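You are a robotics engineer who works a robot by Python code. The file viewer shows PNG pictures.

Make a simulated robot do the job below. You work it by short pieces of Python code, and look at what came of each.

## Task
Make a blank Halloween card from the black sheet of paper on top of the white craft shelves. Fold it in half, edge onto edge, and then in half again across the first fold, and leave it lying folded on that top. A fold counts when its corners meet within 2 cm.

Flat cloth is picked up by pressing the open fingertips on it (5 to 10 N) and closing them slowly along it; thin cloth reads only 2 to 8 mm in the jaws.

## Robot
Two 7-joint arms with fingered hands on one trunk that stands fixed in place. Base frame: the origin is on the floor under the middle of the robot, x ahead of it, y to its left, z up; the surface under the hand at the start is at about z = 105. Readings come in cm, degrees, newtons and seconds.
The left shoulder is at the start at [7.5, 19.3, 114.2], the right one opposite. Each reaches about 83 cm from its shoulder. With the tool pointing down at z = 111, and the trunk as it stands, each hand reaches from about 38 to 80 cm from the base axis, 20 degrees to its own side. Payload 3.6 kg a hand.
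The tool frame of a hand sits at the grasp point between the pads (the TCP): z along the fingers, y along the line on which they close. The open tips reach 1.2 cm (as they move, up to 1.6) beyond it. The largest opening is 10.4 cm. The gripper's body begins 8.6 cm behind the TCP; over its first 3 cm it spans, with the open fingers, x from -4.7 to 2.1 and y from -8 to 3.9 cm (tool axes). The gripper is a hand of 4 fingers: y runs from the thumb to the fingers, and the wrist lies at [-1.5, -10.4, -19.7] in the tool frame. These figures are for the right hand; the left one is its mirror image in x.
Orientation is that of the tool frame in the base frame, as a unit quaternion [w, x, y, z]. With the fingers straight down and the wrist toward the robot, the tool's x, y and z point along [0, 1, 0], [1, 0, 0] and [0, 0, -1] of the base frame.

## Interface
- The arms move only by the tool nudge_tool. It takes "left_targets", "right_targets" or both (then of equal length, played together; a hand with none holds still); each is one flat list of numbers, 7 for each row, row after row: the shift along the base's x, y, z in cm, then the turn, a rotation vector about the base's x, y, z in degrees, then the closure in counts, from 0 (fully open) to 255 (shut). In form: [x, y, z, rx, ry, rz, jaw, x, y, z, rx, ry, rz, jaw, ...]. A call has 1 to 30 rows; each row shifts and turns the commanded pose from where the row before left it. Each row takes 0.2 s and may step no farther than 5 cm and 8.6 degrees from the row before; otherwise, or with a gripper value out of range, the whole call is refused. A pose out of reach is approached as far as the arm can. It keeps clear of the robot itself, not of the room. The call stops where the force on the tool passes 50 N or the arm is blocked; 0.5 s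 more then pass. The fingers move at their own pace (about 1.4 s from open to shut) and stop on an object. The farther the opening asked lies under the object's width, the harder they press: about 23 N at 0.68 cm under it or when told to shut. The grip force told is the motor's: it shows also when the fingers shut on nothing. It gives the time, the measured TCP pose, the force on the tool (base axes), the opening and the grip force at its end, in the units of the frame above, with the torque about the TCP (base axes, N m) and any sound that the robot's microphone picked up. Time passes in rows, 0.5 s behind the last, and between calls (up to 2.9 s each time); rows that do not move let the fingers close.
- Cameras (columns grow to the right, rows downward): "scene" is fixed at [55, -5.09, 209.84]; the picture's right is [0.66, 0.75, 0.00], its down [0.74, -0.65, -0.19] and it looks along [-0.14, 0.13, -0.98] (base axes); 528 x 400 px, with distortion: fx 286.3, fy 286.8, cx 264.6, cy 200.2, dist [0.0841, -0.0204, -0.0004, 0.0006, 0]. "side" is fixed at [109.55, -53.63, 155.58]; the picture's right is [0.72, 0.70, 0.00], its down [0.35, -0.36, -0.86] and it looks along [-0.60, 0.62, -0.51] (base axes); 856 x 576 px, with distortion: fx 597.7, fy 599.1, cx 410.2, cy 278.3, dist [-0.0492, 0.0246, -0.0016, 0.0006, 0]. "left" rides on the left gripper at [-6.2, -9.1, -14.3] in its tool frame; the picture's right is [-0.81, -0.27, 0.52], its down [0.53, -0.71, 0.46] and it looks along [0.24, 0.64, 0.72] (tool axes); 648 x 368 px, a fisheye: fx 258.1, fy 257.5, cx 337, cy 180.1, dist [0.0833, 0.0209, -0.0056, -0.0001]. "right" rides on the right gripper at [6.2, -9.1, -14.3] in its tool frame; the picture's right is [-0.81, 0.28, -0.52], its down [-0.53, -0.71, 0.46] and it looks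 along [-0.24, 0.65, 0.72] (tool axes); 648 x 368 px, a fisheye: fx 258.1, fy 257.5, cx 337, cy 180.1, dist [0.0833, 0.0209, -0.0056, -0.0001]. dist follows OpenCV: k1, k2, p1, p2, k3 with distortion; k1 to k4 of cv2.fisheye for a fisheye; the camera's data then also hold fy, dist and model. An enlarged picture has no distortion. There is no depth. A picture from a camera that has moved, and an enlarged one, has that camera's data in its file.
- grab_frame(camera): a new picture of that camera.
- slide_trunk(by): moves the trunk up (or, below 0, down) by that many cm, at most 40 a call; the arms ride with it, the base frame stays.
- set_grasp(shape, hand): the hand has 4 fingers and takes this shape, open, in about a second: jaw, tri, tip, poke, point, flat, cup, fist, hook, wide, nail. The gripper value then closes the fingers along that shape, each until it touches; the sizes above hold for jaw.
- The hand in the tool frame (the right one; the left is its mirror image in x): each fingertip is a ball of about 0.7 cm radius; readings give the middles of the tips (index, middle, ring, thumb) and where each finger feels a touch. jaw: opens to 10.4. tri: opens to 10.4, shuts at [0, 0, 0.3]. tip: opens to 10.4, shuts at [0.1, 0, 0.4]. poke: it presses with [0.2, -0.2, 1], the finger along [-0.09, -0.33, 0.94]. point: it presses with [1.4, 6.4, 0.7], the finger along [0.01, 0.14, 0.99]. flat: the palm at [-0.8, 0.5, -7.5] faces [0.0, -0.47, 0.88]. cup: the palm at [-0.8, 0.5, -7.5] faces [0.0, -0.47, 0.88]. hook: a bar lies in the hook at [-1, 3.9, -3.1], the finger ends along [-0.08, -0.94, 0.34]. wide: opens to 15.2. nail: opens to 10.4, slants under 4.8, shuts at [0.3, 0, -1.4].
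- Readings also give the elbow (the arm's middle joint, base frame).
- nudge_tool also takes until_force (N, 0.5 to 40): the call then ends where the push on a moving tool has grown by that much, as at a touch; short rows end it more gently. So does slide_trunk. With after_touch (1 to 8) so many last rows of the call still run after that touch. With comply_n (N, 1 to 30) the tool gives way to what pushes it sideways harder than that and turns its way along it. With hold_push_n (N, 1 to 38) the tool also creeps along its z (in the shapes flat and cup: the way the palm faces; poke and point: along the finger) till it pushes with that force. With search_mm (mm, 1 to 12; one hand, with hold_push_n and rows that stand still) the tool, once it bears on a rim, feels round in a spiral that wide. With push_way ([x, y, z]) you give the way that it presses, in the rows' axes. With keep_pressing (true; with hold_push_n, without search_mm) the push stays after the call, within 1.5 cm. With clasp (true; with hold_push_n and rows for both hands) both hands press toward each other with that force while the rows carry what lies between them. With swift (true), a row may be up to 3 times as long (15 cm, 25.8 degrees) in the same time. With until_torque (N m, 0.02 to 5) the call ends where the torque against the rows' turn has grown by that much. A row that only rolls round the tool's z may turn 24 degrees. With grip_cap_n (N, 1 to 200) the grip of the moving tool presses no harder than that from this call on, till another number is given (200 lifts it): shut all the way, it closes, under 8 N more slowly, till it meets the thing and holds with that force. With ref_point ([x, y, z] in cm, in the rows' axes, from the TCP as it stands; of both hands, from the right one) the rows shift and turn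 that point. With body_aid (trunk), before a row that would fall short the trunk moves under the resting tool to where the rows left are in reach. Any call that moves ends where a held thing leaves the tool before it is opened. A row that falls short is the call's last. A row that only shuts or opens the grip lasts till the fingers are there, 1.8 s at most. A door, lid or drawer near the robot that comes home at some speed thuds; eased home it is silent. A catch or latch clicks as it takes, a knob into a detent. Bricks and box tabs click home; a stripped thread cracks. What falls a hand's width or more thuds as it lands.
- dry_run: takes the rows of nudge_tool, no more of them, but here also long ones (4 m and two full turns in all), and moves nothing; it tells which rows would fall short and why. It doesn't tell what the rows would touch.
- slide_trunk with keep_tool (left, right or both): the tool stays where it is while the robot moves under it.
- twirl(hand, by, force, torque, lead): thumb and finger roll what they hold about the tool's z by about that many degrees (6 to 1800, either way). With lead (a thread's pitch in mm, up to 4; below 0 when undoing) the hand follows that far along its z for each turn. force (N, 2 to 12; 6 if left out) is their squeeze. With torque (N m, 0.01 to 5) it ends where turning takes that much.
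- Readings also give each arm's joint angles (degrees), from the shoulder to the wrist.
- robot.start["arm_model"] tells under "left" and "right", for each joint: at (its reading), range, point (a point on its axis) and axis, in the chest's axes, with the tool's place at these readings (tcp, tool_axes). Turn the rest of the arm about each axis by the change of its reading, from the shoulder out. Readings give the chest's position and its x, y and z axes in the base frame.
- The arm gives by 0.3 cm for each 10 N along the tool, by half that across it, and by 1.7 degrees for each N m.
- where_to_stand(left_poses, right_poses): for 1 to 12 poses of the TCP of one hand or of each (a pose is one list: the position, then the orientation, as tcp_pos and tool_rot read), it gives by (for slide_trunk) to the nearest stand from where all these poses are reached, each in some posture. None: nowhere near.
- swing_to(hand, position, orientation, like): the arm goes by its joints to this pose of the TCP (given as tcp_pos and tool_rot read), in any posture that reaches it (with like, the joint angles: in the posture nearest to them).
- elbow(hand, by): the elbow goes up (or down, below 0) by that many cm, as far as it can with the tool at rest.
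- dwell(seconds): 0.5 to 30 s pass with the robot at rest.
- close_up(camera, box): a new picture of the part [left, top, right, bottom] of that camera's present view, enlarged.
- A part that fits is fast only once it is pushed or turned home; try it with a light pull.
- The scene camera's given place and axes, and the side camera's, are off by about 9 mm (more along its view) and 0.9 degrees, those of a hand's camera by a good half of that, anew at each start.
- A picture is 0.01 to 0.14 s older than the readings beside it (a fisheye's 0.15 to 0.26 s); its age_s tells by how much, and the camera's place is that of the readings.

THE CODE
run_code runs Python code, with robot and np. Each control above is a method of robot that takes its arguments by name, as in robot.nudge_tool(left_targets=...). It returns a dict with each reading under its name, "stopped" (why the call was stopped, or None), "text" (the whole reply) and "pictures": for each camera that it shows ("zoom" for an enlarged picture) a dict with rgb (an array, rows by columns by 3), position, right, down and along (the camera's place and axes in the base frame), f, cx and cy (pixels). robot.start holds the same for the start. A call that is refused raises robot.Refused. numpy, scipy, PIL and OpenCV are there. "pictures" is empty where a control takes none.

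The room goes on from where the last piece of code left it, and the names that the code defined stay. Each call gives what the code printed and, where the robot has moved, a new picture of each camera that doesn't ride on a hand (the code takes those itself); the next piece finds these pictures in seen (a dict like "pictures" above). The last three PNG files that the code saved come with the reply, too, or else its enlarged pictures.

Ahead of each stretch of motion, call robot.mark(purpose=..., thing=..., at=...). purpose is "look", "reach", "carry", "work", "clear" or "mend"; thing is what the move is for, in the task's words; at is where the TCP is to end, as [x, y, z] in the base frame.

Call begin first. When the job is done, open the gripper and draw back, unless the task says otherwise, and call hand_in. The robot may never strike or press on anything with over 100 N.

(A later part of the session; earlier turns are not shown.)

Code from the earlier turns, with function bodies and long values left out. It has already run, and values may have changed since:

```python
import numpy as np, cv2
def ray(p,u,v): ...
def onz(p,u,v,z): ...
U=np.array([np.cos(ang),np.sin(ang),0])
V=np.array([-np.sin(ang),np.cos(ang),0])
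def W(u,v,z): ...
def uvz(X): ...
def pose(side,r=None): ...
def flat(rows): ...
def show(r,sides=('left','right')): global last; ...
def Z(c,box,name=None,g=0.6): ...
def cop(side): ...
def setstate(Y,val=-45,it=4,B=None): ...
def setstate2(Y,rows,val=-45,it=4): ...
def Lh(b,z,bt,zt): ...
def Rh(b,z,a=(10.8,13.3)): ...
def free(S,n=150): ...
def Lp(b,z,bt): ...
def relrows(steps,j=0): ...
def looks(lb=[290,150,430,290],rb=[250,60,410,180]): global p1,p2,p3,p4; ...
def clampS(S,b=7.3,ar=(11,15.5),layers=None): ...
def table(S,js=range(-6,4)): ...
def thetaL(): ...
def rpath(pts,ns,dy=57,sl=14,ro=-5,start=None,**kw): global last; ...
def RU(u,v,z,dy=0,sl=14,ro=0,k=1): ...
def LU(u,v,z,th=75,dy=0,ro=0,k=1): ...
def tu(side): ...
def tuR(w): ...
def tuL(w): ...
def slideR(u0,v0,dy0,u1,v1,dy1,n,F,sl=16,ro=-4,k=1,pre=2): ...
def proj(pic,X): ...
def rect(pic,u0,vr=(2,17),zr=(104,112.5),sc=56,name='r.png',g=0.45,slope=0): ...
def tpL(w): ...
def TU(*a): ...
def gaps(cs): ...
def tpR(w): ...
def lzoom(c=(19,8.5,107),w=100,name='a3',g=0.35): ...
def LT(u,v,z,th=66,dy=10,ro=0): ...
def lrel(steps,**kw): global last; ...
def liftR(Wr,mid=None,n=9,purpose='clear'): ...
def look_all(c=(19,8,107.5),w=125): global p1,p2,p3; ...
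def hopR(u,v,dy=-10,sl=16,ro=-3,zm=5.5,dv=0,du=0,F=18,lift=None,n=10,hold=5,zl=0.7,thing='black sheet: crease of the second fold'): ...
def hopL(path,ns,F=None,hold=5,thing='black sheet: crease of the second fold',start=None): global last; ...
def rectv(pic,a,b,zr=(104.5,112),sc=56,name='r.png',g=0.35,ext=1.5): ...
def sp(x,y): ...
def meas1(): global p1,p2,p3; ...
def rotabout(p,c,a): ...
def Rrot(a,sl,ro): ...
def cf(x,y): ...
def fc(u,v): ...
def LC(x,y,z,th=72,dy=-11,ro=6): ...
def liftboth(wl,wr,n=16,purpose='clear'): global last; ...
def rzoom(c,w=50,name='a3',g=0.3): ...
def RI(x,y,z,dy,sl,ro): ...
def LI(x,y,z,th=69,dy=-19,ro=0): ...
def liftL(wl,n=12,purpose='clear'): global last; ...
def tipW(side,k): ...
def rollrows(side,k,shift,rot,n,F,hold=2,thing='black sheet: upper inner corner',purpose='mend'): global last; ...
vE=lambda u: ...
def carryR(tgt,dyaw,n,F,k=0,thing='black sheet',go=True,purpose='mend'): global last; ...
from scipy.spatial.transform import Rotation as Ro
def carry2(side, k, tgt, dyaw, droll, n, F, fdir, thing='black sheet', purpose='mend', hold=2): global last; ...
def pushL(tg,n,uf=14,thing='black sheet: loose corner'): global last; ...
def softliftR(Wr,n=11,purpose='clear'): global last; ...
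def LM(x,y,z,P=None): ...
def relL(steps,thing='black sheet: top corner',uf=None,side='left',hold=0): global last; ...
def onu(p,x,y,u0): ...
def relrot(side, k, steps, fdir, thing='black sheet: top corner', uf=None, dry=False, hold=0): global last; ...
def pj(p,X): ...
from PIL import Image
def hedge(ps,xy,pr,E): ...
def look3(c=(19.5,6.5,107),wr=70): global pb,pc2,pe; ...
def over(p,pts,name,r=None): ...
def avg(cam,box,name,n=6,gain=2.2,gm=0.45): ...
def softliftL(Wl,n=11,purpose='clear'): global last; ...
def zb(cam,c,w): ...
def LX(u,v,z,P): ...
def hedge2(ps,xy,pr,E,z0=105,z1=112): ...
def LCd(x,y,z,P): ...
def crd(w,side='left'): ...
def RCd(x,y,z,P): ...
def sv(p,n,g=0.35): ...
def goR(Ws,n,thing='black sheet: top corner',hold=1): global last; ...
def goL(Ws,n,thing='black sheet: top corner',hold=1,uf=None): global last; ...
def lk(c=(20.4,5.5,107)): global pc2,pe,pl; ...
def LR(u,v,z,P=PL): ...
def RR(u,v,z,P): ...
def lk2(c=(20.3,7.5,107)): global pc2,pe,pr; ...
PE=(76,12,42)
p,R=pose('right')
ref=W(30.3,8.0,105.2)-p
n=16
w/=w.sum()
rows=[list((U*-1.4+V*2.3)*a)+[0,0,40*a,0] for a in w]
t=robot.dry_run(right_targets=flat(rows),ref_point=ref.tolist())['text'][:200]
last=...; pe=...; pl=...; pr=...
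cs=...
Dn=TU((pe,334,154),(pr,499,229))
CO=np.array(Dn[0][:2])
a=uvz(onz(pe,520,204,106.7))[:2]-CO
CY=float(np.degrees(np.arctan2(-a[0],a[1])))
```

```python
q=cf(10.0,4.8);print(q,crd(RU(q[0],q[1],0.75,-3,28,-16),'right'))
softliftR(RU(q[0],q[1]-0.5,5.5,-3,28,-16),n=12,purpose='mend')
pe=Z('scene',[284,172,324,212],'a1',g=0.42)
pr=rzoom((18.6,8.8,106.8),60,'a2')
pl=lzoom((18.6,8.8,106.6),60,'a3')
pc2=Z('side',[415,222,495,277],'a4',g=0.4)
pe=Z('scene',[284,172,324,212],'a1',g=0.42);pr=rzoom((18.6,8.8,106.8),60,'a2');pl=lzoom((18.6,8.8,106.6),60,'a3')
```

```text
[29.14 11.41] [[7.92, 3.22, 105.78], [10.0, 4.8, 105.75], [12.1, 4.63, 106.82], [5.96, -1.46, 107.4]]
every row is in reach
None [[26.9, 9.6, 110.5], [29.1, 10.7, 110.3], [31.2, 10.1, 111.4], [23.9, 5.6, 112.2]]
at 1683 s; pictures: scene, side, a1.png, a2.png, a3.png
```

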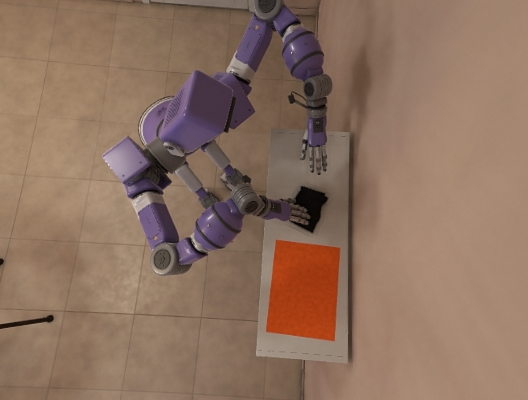

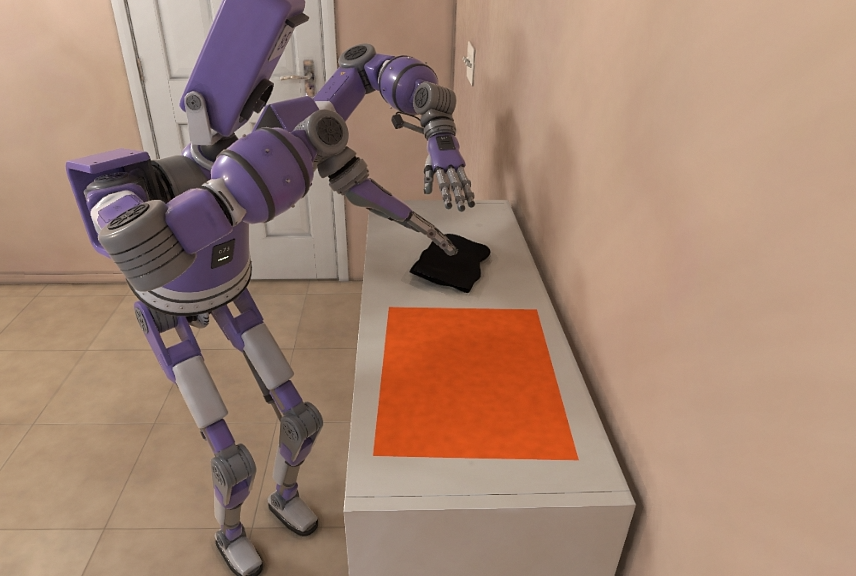

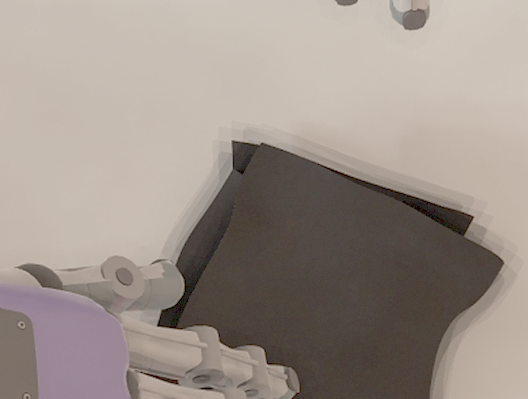

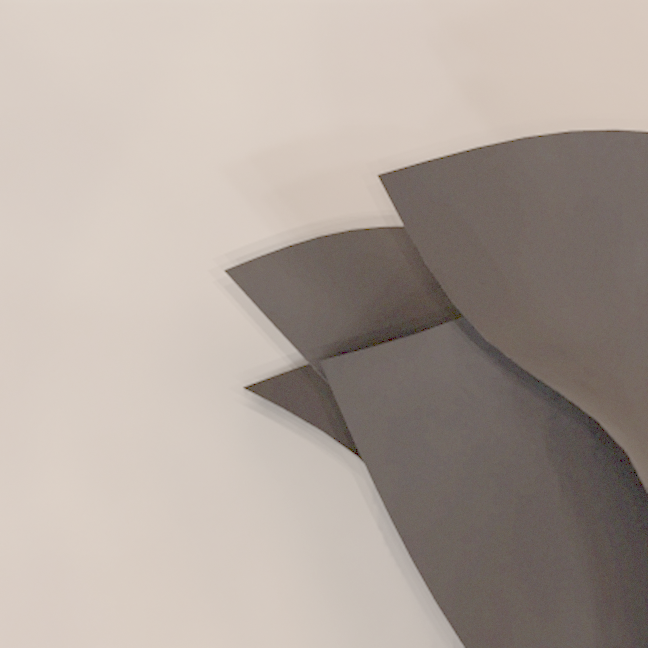

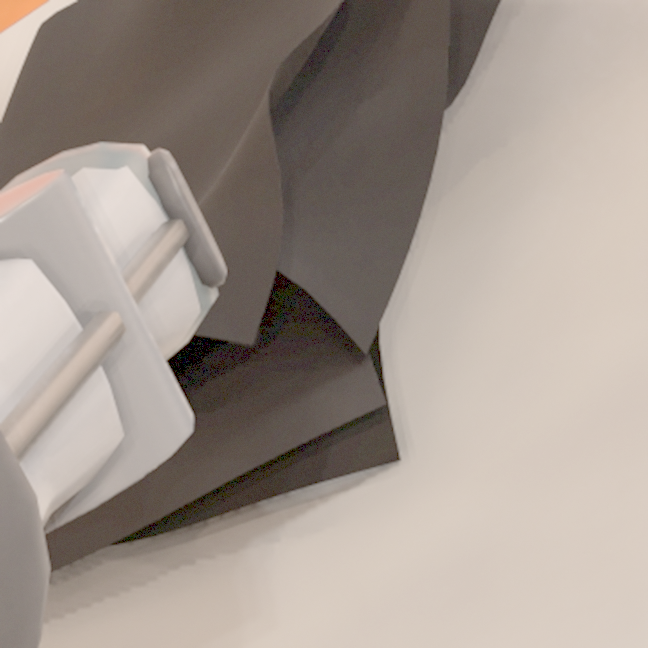

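```python
cs={'D':TU((pl,254,347),(pr,379,176)),'A':TU((pl,365,356),(pr,320,361)),'B':TU((pl,386,404),(pr,225,270)),'C':TU((pl,399,460),(pr,244,387))}
print(cs,gaps(cs));Dn=TU((pe,261,143),(pr,379,176));print(Dn)
CO=np.array(cs['D'][0][:2]);a=uvz(onz(pe,462,234,106.7))[:2]-CO;CY=float(np.degrees(np.arctan2(-a[0],a[1])));print(CO,CY)
for k in cs: print(k,fc(*cs[k][0][:2]),cs[k][0][2])
X=TU((pl,277,270),(pr,462,317))[0];print('A ridge',fc(*X[:2]),X[2])
X=TU((pl,270,95),(pr,622,448))[0];print('D peak',fc(*X[:2]),X[2])
pc2=Z('side',[415,222,495,277],'a3',g=0.4)
pr2=rzoom((20,11,106.8),110,'a2')
```

```text
{'D': (array([ 17.73,   9.47, 107.62]), array([0.18, 0.18])), 'A': (array([ 18.43,   8.64, 106.39]), array([0.16, 0.16])), 'B': (array([ 17.37,   8.57, 106.33]), array([0.17, 0.17])), 'C': (array([ 18.02,   8.92, 105.22]), array([0.16, 0.16]))} {'DA': 1.64, 'DB': 1.61, 'DC': 2.48, 'AB': 1.06, 'AC': 1.27, 'BC': 1.33}
(array([ 17.83,   9.6 , 107.72]), array([0.06, 0.06]))
[17.73  9.47] -22.437188687222974
D [0. 0.] 107.62
A [ 0.96 -0.5 ] 106.39
B [ 0.01 -0.97] 106.33
C [ 0.48 -0.4 ] 105.22
A ridge [1.37 0.08] 107.62
D peak [3.27 0.02] 108.65
at 1683 s; pictures: a3.png, a2.png
```

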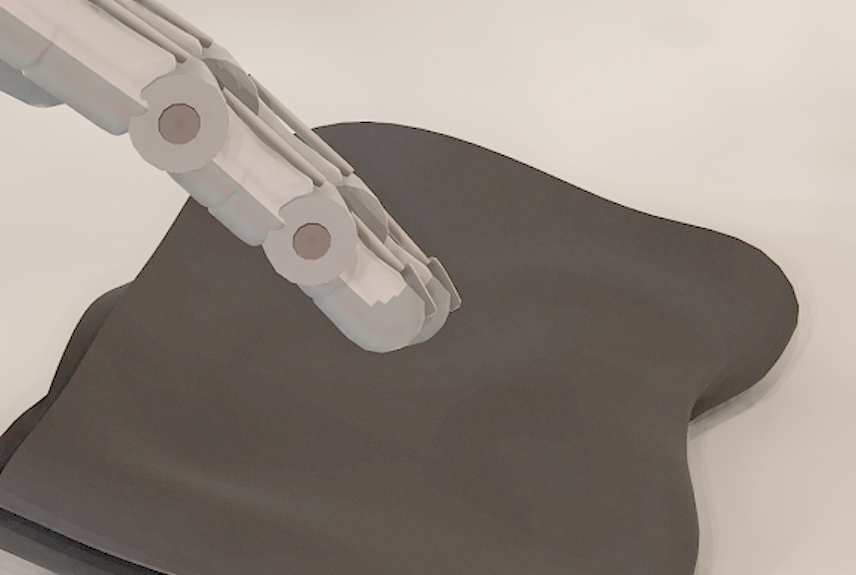

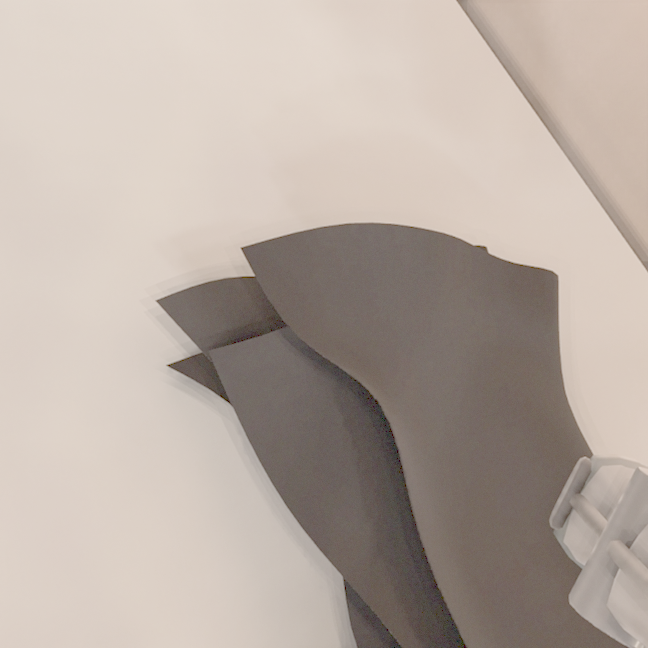

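```python
q=cf(9.0,7.6)
for ro in (-16,-18,-20): print(ro,crd(RU(q[0],q[1],0.75,10,30,ro),'right'))
ok=hopR(q[0],q[1],dy=10,sl=30,ro=-18,zm=4.3,F=14,n=9,hold=6,zl=0.95,thing='black sheet: hold the card')
pe=Z('scene',[284,172,324,212],'a1',g=0.42)
pr=rzoom((18.8,10,106.8),70,'a2')
pl=lzoom((19,11,106.6),76,'a3')
pc2=Z('side',[420,222,490,270],'a4',g=0.4)
```

```text
-16 [[7.73, 5.32, 105.83], [9.0, 7.6, 105.75], [10.97, 8.32, 106.84], [7.78, 0.29, 107.59]]
-18 [[7.77, 5.3, 105.76], [9.0, 7.6, 105.75], [10.93, 8.33, 106.9], [7.86, 0.25, 107.44]]
-20 [[7.81, 5.27, 105.69], [9.0, 7.6, 105.75], [10.89, 8.35, 106.96], [7.95, 0.2, 107.29]]
None [0.6, -0.5, 1.1]
t 1686.8 stopped None
right tcp uvz [ 31.86   2.95 103.43] F [1.0, -0.1, 11.2] T [1.08, -0.43, -0.04] gap 0.01 grip 0.0 q [119.2, 22.5, -74.8, 104.2, 70.5, -72.9, 11.6] elbow [ 44.65 -32.42 115.37]
   tips [[27.08, 11.71, 105.64], [28.93, 13.34, 105.62], [31.15, 13.09, 106.54], [25.22, 6.78, 106.82]]
  | left_mean force: [0.06, 0.08, 0.3]
  | right_mean force: [-0.14, -0.84, 7.25]
  | right_still pressing with: 14
  | right joints allow a turn about the tool's z of: [160.0, -120.0]
  | chest position: [5.69, -0.11, 115.92]
cop [ 28.26  12.72 105.05]
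at 1687 s; pictures: scene, side, a2.png, a3.png, a4.png
```

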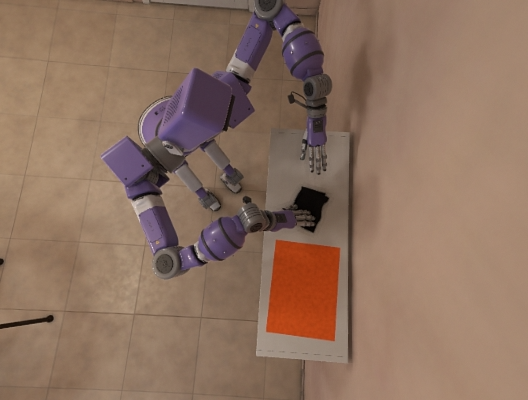

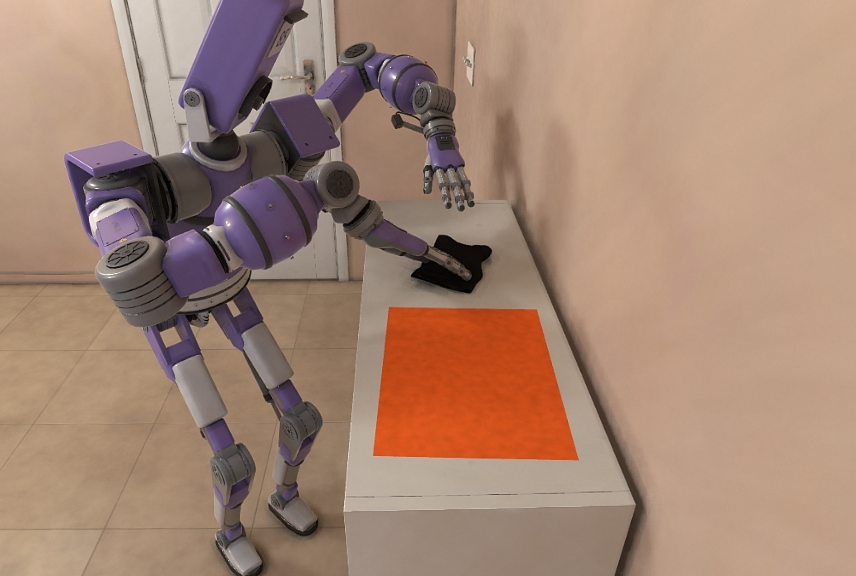

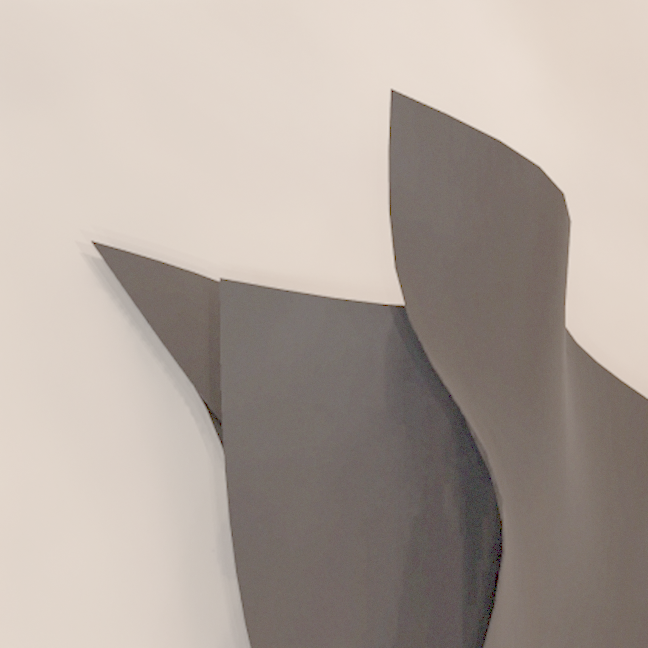

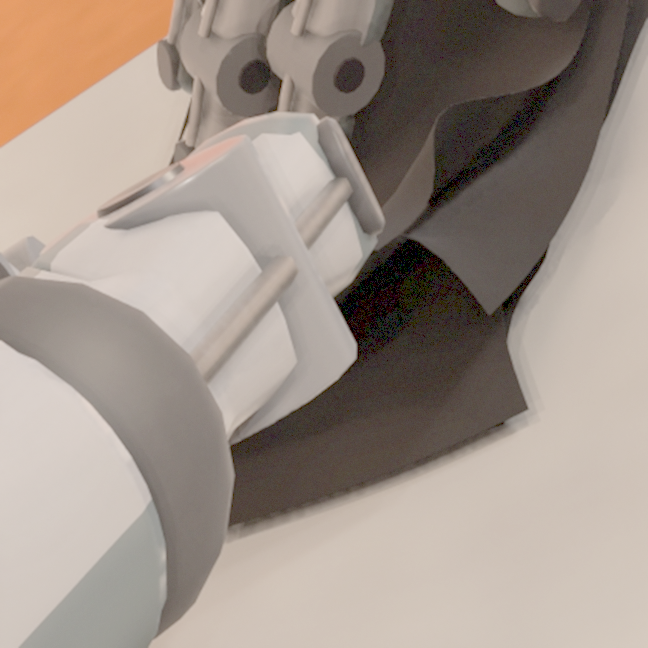

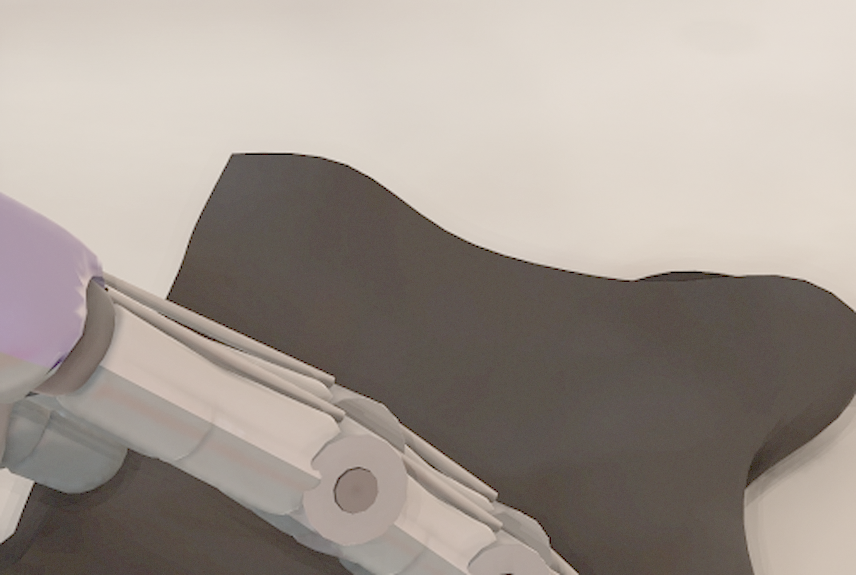

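```python
Dn=TU((pc2,232,153),(pr,391,90));print('D',Dn)
An=TU((pl,491,315),(pr,220,279));Bn=TU((pl,528,409),(pr,91,240))
Image.fromarray((255*(pe['rgb']/255.)**0.42).astype(np.uint8)).save('a1.png')
CO=np.array(Dn[0][:2]);print(An,Bn)
print('Aedge',TU((pl,411,237),(pr,407,306)))
pw=Z('scene',[272,172,344,244],'a2',g=0.5)
```

```text
D (array([ 18.3 ,   9.63, 108.08]), array([0.06, 0.06]))
(array([ 18.42,   8.95, 106.16]), array([0.21, 0.21])) (array([ 17.36,   9.08, 105.22]), array([0.2, 0.2]))
Aedge (array([ 19.47,   9.42, 107.27]), array([0.21, 0.21]))
at 1687 s; pictures: a1.png, a2.png
```

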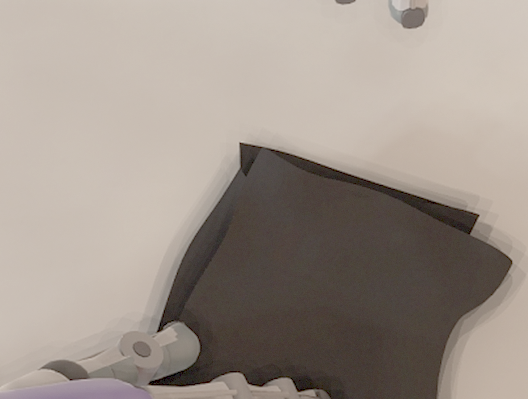

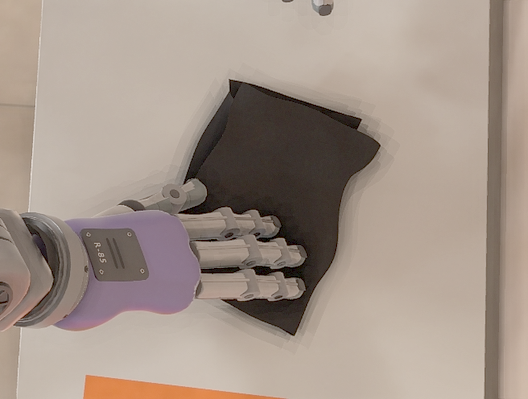

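```python
a=uvz(onz(pe,470,235,106.6))[:2]-CO;CY=float(np.degrees(np.arctan2(-a[0],a[1])));print(CO,CY)
E=np.array([(232,153),(290,153),(330,160),(365,175),(400,200),(440,227),(480,246),(540,265),(600,278),(635,281),(700,277)],float)
for xy in [(280,158),(297,166),(315,172),(335,178),(355,183),(380,191),(405,202),(435,218)]:
    X,e=hedge2(pe,xy,pc2,E,105,110);print('D',fc(*X[:2]),X[2],e)
def LK(x,y,z,P,k):
    q=cf(x,y);return LU(q[0]-0.15,q[1]+0.2,z-105,*P,k)
def wr(w): return uvz(w[0]+w[1]@np.array([1.5,-10.4,-19.7])).round(1)
for P in [(80,-16,42),(80,-10,42),(80,-4,42),(80,-10,36)]:
    w=LCd(1.75,2.0,107.6,P);print(P,crd(w),wr(w))
w=LCd(1.5,4.9,107.3,(82,7,40));print('ref',wr(w))
for P in [(82,-16,10),(84,-16,-22)]:
    w=LK(1.1,4.9,108.2,P,2);print(P,crd(w),wr(w))
```

```text
[18.3   9.63] -18.366069467194965
D [0.02 0.64] 108.12 0.0
D [0.1  1.31] 108.16 0.4
D [0.03 1.99] 107.94 0.3
D [-0.15  2.78] 107.36 0.4
D [-0.35  3.56] 106.86 0.3
D [-0.46  4.54] 106.54 0.2
D [-0.4   5.53] 106.44 0.3
D [-0.14  6.71] 106.7 0.2
(80, -16, 42) [[0.29, 0.54, 109.16], [1.54, 2.14, 107.6], [0.6, 3.84, 106.3], [-4.31, -1.17, 111.35]] [ -2.3  25.6 113.3]
(80, -10, 42) [[0.53, 0.48, 109.27], [1.54, 2.14, 107.6], [0.39, 3.73, 106.33], [-3.77, -1.52, 111.8]] [ -2.9  23.8 114.9]
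(80, -4, 42) [[0.78, 0.45, 109.37], [1.54, 2.14, 107.6], [0.19, 3.6, 106.38], [-3.18, -1.81, 112.22]] [ -3.2  22.  116.5]
(80, -10, 36) [[0.58, 0.32, 109.13], [1.54, 2.14, 107.6], [0.35, 3.84, 106.53], [-3.64, -1.93, 111.59]] [ -2.9  23.  116.2]
ref [ -2.   21.6 120.1]
(82, -16, 10) [[0.92, 0.74, 109.03], [1.95, 2.96, 108.26], [0.89, 5.04, 108.2], [-3.27, -2.02, 110.94]] [ -1.2  21.1 121.6]
(84, -16, -22) [[0.87, 0.91, 106.74], [1.84, 3.27, 107.0], [0.89, 5.04, 108.2], [-2.99, -2.67, 107.8]] [ -0.7  12.5 123.9]
at 1687 s; pictures: none, as the robot has not moved
```

```python
p,R=pose('right');ref=W(28.1,12.5,105.2)-p
n=10;w=np.sin(np.linspace(0.25,np.pi-0.25,n));w/=w.sum()
rows=[list((V*-2.0)*a)+[0,0,10*a,0] for a in w]
t=robot.dry_run(right_targets=flat(rows),ref_point=ref.tolist())['text'][:60];print(t)
robot.mark(purpose='mend',thing='black sheet: slide it to the front',at=(p+ref+V*-2-Ro.from_rotvec([0,0,np.radians(10)]).apply(ref)).round(1).tolist())
r=robot.nudge_tool(right_targets=flat(rows+[[0]*7]*2),ref_point=ref.tolist(),hold_push_n=18,push_way=[0,0,-1],keep_pressing=True);last={**last,**r};show(r,('right',));print(uvz(cop('right')))
pe=Z('scene',[278,172,318,212],'a1',g=0.42)
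pr=rzoom((19.3,6.8,106.8),70,'a2')
pl=lzoom((19.5,7.5,106.6),76,'a4')
pc2=Z('side',[400,222,470,270],'a3',g=0.4)
import shutil;shutil.copy('a4.png','a1b.png');shutil.copy('a2.png','a2b.png');shutil.copy('a3.png','a3b.png')
```

```text
every row is in reach
right fingertips at the last pose, as 
t 1689.9 stopped None
right tcp uvz [ 33.31   1.99 103.28] F [1.7, 2.3, 19.7] T [1.79, -0.32, -0.23] gap 0.01 grip 0.1 q [116.3, 27.4, -72.1, 104.5, 76.6, -68.3, -2.7] elbow [ 45.83 -34.8  114.03]
   tips [[27.27, 9.65, 105.7], [28.85, 11.52, 105.59], [31.02, 11.77, 106.76], [26.18, 4.58, 106.85]]
  | left_mean force: [0.4, 0.11, -0.26]
  | right_mean force: [2.75, 2.35, 18.57]
  | right_still pressing with: 18
  | right joints allow a turn about the tool's z of: [190.0, -150.0]
  | chest position: [5.66, -0.1, 115.92]
[ 28.32  10.02 105.05]
at 1690 s; pictures: scene, side, a1b.png, a2b.png, a3b.png
```

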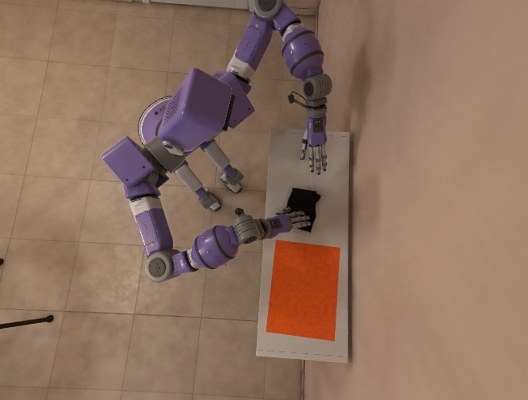

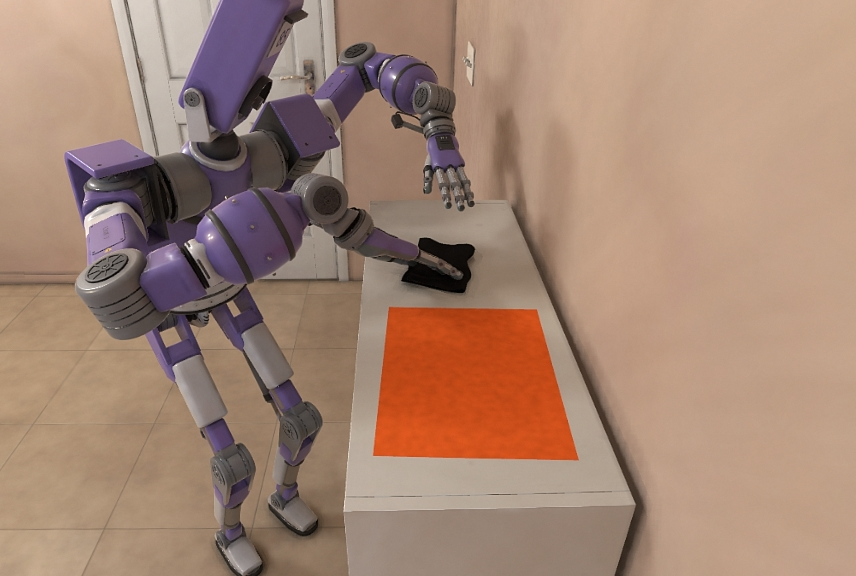

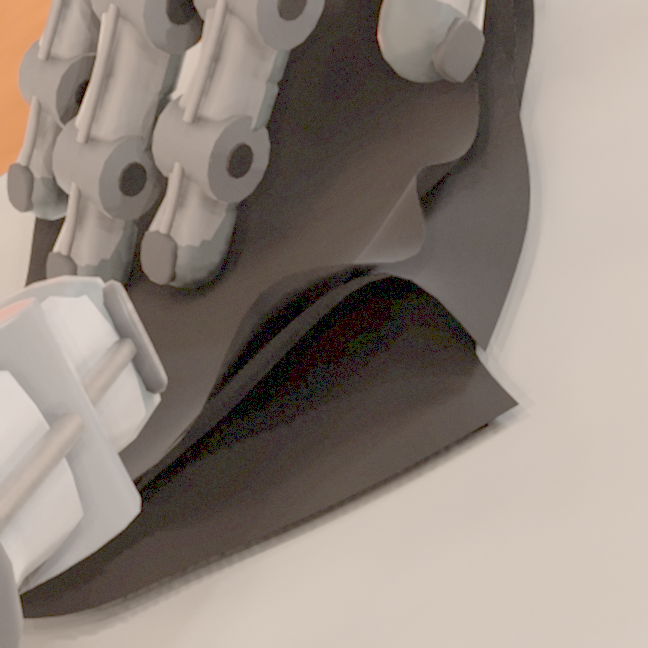

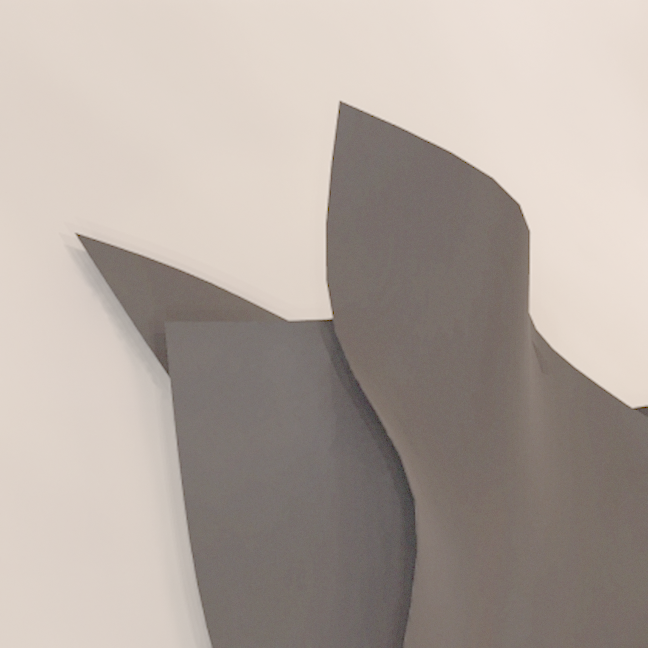

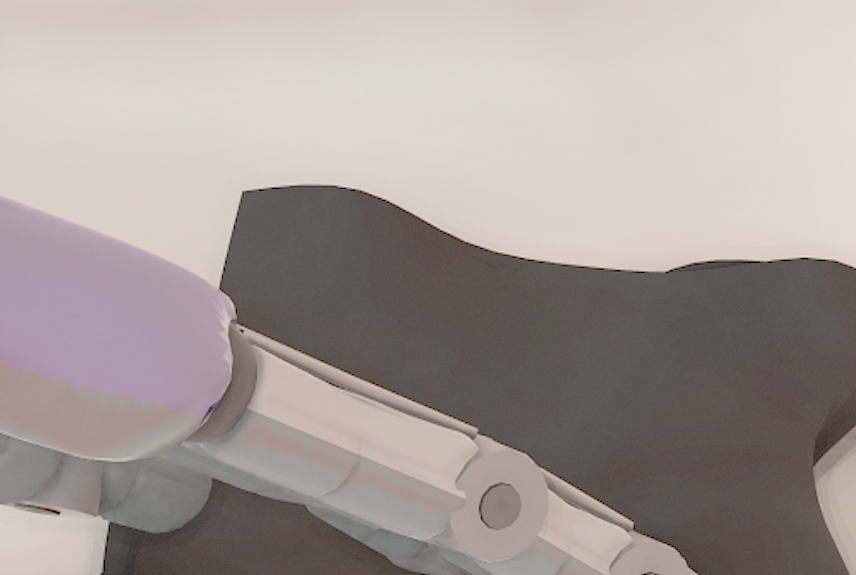

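```python
Image.fromarray((255*(pe['rgb']/255.)**0.42).astype(np.uint8)).save('a1.png')
Dn=TU((pc2,243,191),(pr,340,101));print('D',Dn)
CO=np.array(Dn[0][:2]);CY=-8.4
for nm,X in (('A',TU((pl,487,350),(pr,165,322))),('B',TU((pl,520,404),(pr,75,232)))): print(nm,fc(*X[0][:2]),X[0][2],X[1])
def onx(p,xy,x0):
    o,d=ray(p,*xy);ts=np.linspace(15,45,900);Pn=[uvz(o+d*t) for t in ts];i=np.argmin([abs(fc(*q[:2])[0]-x0) for q in Pn]);return fc(*Pn[i][:2]).tolist()+[Pn[i][2].round(2)]
for xy in [(430,292),(385,273),(350,283),(310,312),(270,350),(230,395)]: print('A',onx(pl,xy,0.8),onx(pl,xy,1.3))
for xy in [(385,262),(340,265),(300,272),(265,290),(240,330),(215,385),(185,435)]: print('D',onx(pl,xy,0))
EA=np.array([(165,322),(290,321),(333,319)],float)
print('A edge',min(((TU((pl,*a),(pr,333,319))[1][0],a,TU((pl,*a),(pr,333,319))[0]) for a in [(460,322),(445,306),(430,292),(415,282),(400,276),(385,273)]),key=lambda t:abs(t[0]-0.19)))
```

```text
D (array([ 18.63,   6.14, 107.74]), array([0.08, 0.08]))
A [ 0.39 -0.49] 105.62 [0.18 0.18]
B [-0.67 -0.71] 105.24 [0.19 0.19]
A [0.81, -0.24, np.float64(106.45)] [1.3, -0.14, np.float64(106.19)]
A [0.79, 0.15, np.float64(107.04)] [1.29, 0.26, np.float64(106.79)]
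A [0.81, 0.64, np.float64(107.16)] [1.31, 0.76, np.float64(106.91)]
A [0.79, 1.32, np.float64(107.08)] [1.29, 1.45, np.float64(106.84)]
A [0.81, 2.1, np.float64(106.86)] [1.3, 2.25, np.float64(106.62)]
A [0.81, 2.96, np.float64(106.55)] [1.29, 3.12, np.float64(106.3)]
D [0.01, -0.1, np.float64(107.57)]
D [-0.01, 0.43, np.float64(107.86)]
D [-0.01, 0.93, np.float64(108.05)]
D [0.01, 1.46, np.float64(108.07)]
D [-0.01, 2.05, np.float64(107.75)]
D [-0.01, 2.79, np.float64(107.22)]
D [-0.01, 3.58, np.float64(106.76)]
A edge (np.float64(0.24), (415, 282), array([ 19.71,   6.03, 106.76]))
at 1690 s; pictures: a1.png
```

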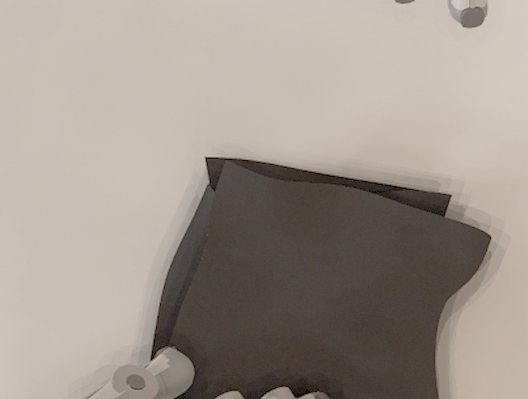

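```python
P1=(80,13,40);P2=(80,0,37)
print(crd(LCd(1.7,2.1,107.45,P2)),wr(LCd(1.7,2.1,107.45,P2)))
goL([LCd(-4.5,3.5,109.3,(80,11,26)),LCd(-1.9,2.05,107.15,P1),LCd(-0.9,2.0,106.92,P1),LCd(0.1,2.0,106.92,P1),LCd(0.6,2.05,107.35,(80,10,39)),LCd(1.7,2.1,107.45,P2)],26,hold=2)
def lk3(c):
    global pe,pc2,pr
    pe=Z('scene',[278,172,318,212],'a1',g=0.42)
    pr=rzoom(c,80,'a2')
    pc2=Z('side',[405,215,475,263],'a3',g=0.4)
lk3((19.8,7.2,107.5))
```

```text
[[0.66, 0.55, 109.14], [1.52, 2.28, 107.45], [0.28, 3.97, 106.43], [-3.37, -1.45, 112.08]] [ -3.3  16.8 118.3]
None FL [-0.5, -0.5, -0.6] FR [0.6, 0.3, 18.9] [[0.63, 0.48, np.float64(109.05)], [1.38, 2.25, np.float64(107.54)], [0.18, 4.03, np.float64(106.41)], [-3.39, -1.48, np.float64(112.05)]]
at 1696 s; pictures: scene, side, a1.png, a2.png, a3.png
```

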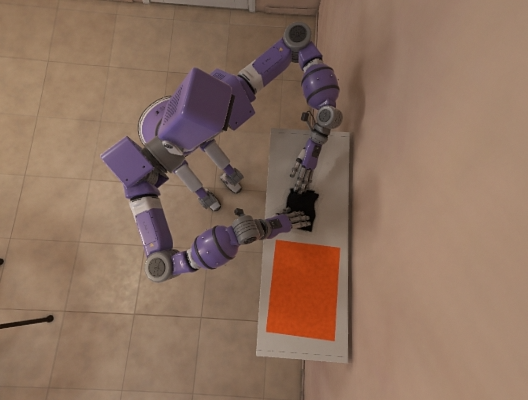

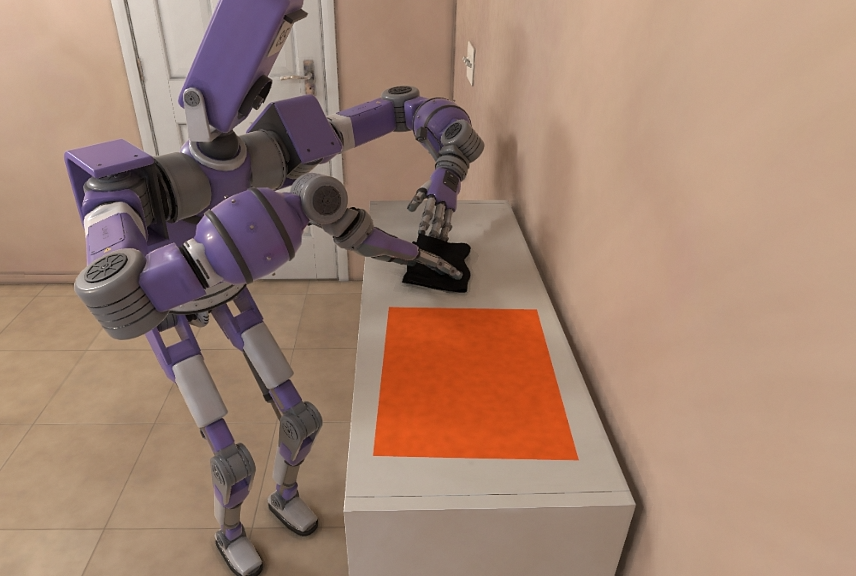

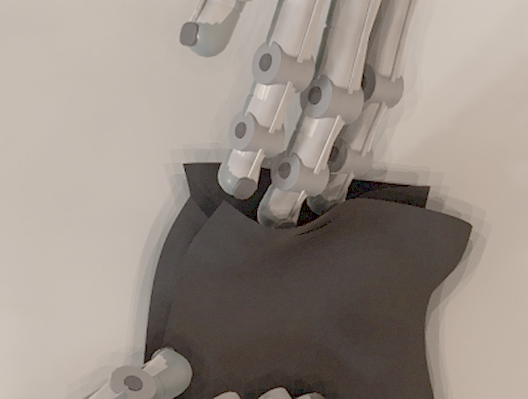

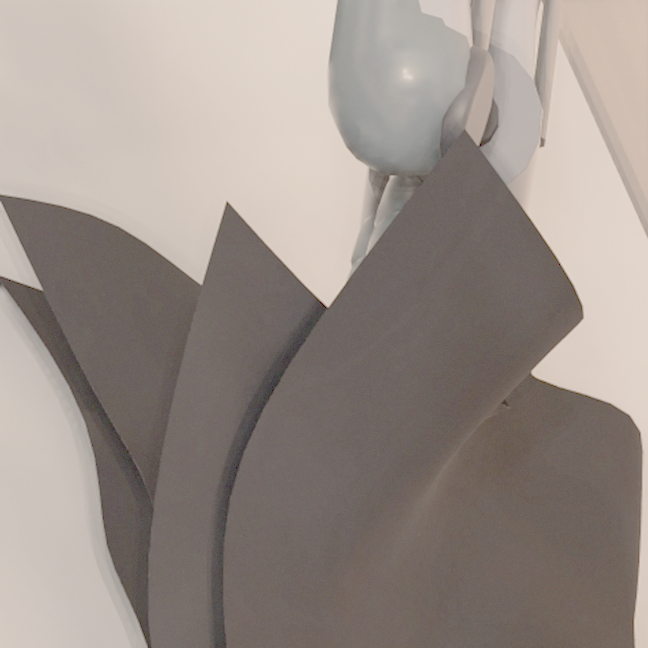

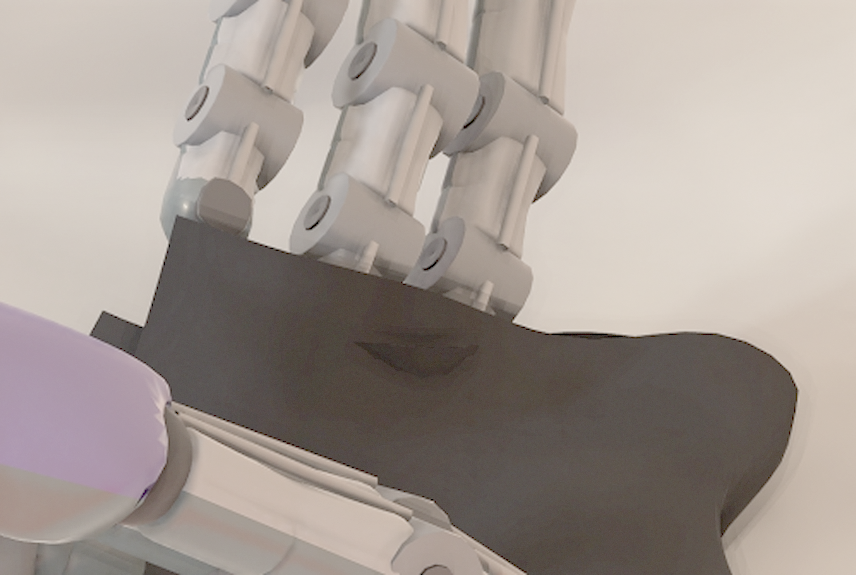

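```python
goL([LCd(0.6,2.05,107.3,(80,4,38)),LCd(-1.2,2.0,107.1,(80,8,38)),LCd(-2.2,2.0,107.1,(80,10,38))],9,hold=2)
lk3((19.8,7.2,107.5))
```

```text
None FL [0.4, -0.2, -0.1] FR [1.2, -0.2, 18.6] [[-2.64, 0.29, np.float64(108.81)], [-2.32, 2.08, np.float64(107.17)], [-3.87, 3.63, np.float64(106.15)], [-5.98, -2.07, np.float64(112.31)]]
at 1699 s; pictures: scene, side, a1.png, a2.png, a3.png
```

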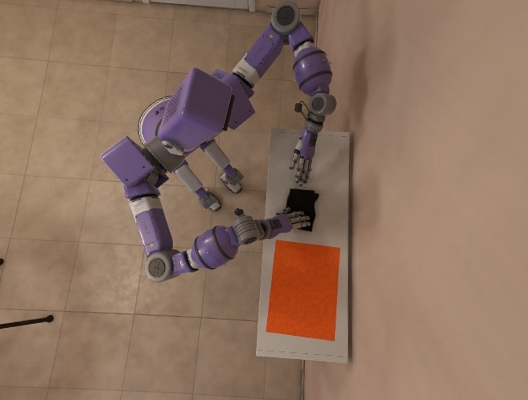

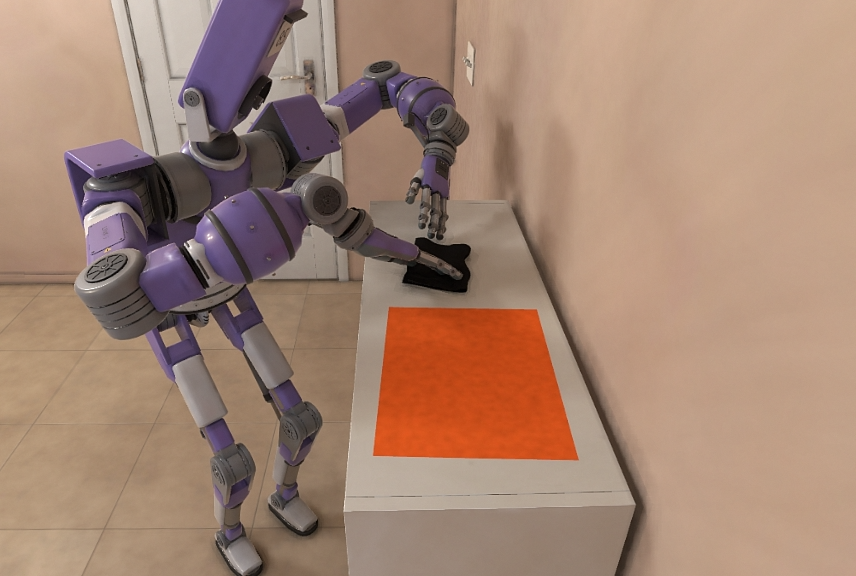

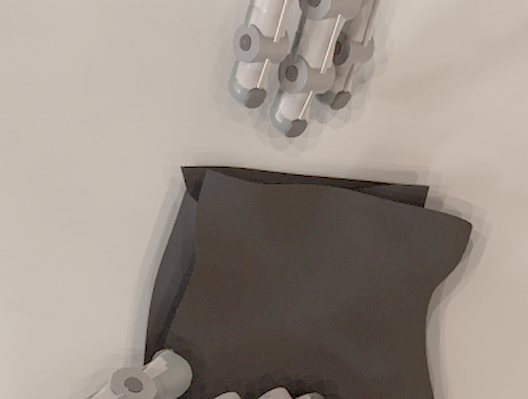

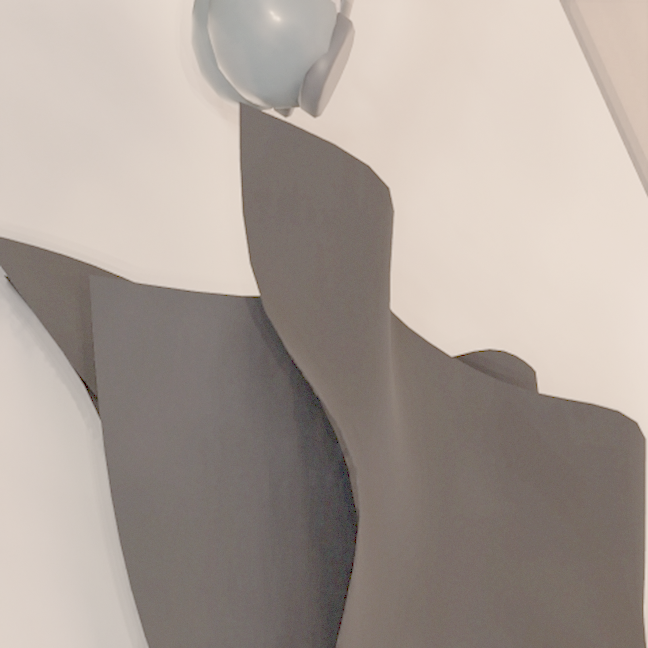

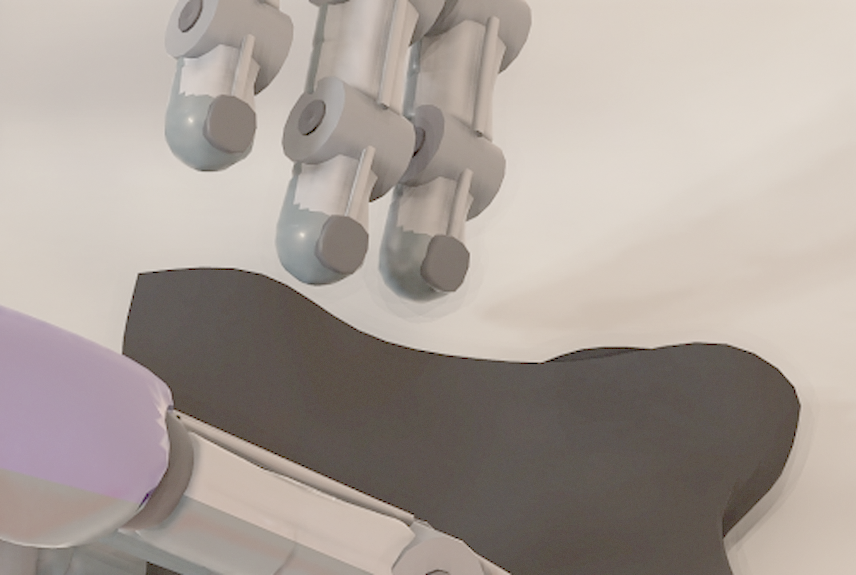

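```python
Dn=TU((pc2,138,273),(pr,240,102));print('D',Dn,TU((pe,207,169),(pr,240,102)))
CO=np.array(Dn[0][:2]);a=uvz(onz(pe,425,208,106.6))[:2]-CO;CY=float(np.degrees(np.arctan2(-a[0],a[1])));print(CO,CY)
E=np.array([(138,273),(200,268),(240,269),(275,278),(310,300),(350,326),(400,346),(460,357),(540,363),(620,354),(700,343)],float)
for xy in [(228,177),(248,182),(270,184),(290,184),(310,185),(335,187),(360,192),(390,199)]:
    X,e=hedge2(pe,xy,pc2,E,105,110);print('D',fc(*X[:2]),X[2],e)
for P in [(82,CY,-5),(82,CY-5,-8),(82,CY-25,-30),(84,CY-25,-5)]:
    w=LCd(0,0,107,P);print(np.round(P),crd(w),wr(w))
for P in [(CY+32,26,4),(CY+32,26,-6)]:
    q=cf(0.9,2.4);print(P,crd(RU(q[0],q[1],3.4,*P),'right'))
```

```text
D (array([ 19.11,   5.43, 108.09]), array([0.12, 0.12])) (array([ 19.06,   5.45, 108.19]), array([0.01, 0.01]))
[19.11  5.43] -5.930440470377207
D [0.13 0.81] 108.1 0.4
D [0.23 1.53] 108.18 0.2
D [0.11 2.35] 107.76 0.2
D [-0.14  3.13] 107.1 0.0
D [-0.29  3.9 ] 106.68 0.2
D [-0.39  4.83] 106.46 0.2
D [-0.33  5.76] 106.42 0.5
D [-0.17  6.84] 106.6 0.0
[82. -6. -5.] [[-1.26, -2.13, 107.25], [-0.17, 0.18, 107.0], [-1.13, 2.25, 107.53], [-5.47, -5.14, 108.69]] [ -4.1   7.1 121.9]
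[ 82. -11.  -8.] [[-1.45, -2.03, 107.16], [-0.17, 0.18, 107.0], [-0.94, 2.29, 107.65], [-5.89, -4.75, 108.52]] [ -3.8   8.3 122.2]
[ 82. -31. -30.] [[-2.12, -1.46, 106.69], [-0.17, 0.18, 107.0], [-0.11, 2.02, 108.44], [-7.08, -3.07, 107.97]] [ -0.8   8.9 125.9]
[ 84. -31.  -5.] [[-2.1, -1.46, 107.36], [-0.17, 0.18, 107.0], [-0.14, 2.45, 107.57], [-7.08, -2.47, 109.13]] [ -0.3  16.3 123.5]
(26.069559529622794, 26, 4) [[-0.62, 0.4, 109.12], [0.9, 2.4, 108.4], [3.2, 2.83, 108.79], [-0.81, -4.39, 111.44]]
(26.069559529622794, 26, -6) [[-0.53, 0.24, 108.75], [0.9, 2.4, 108.4], [3.08, 2.95, 109.13], [-0.63, -4.73, 110.64]]
at 1699 s; pictures: none, as the robot has not moved
```

```python
PA=(83,CY+8,-6)
goL([LCd(-2.3,3.1,106.4,(82,CY+10,8)),LCd(-1.3,3.25,105.92,PA),LCd(0.25,3.3,105.88,PA),LCd(0.35,3.4,106.7,(83,CY+8,-18))],17,hold=2)
lk3((19.8,7.8,107.3))
```

```text
None FL [0.3, 1.0, -0.6] FR [0.8, -0.7, 18.2] [[-0.47, 1.16, np.float64(106.16)], [0.21, 3.49, np.float64(106.43)], [-0.88, 5.45, np.float64(107.28)], [-4.16, -2.62, np.float64(107.21)]]
at 1703 s; pictures: scene, side, a1.png, a2.png, a3.png
```

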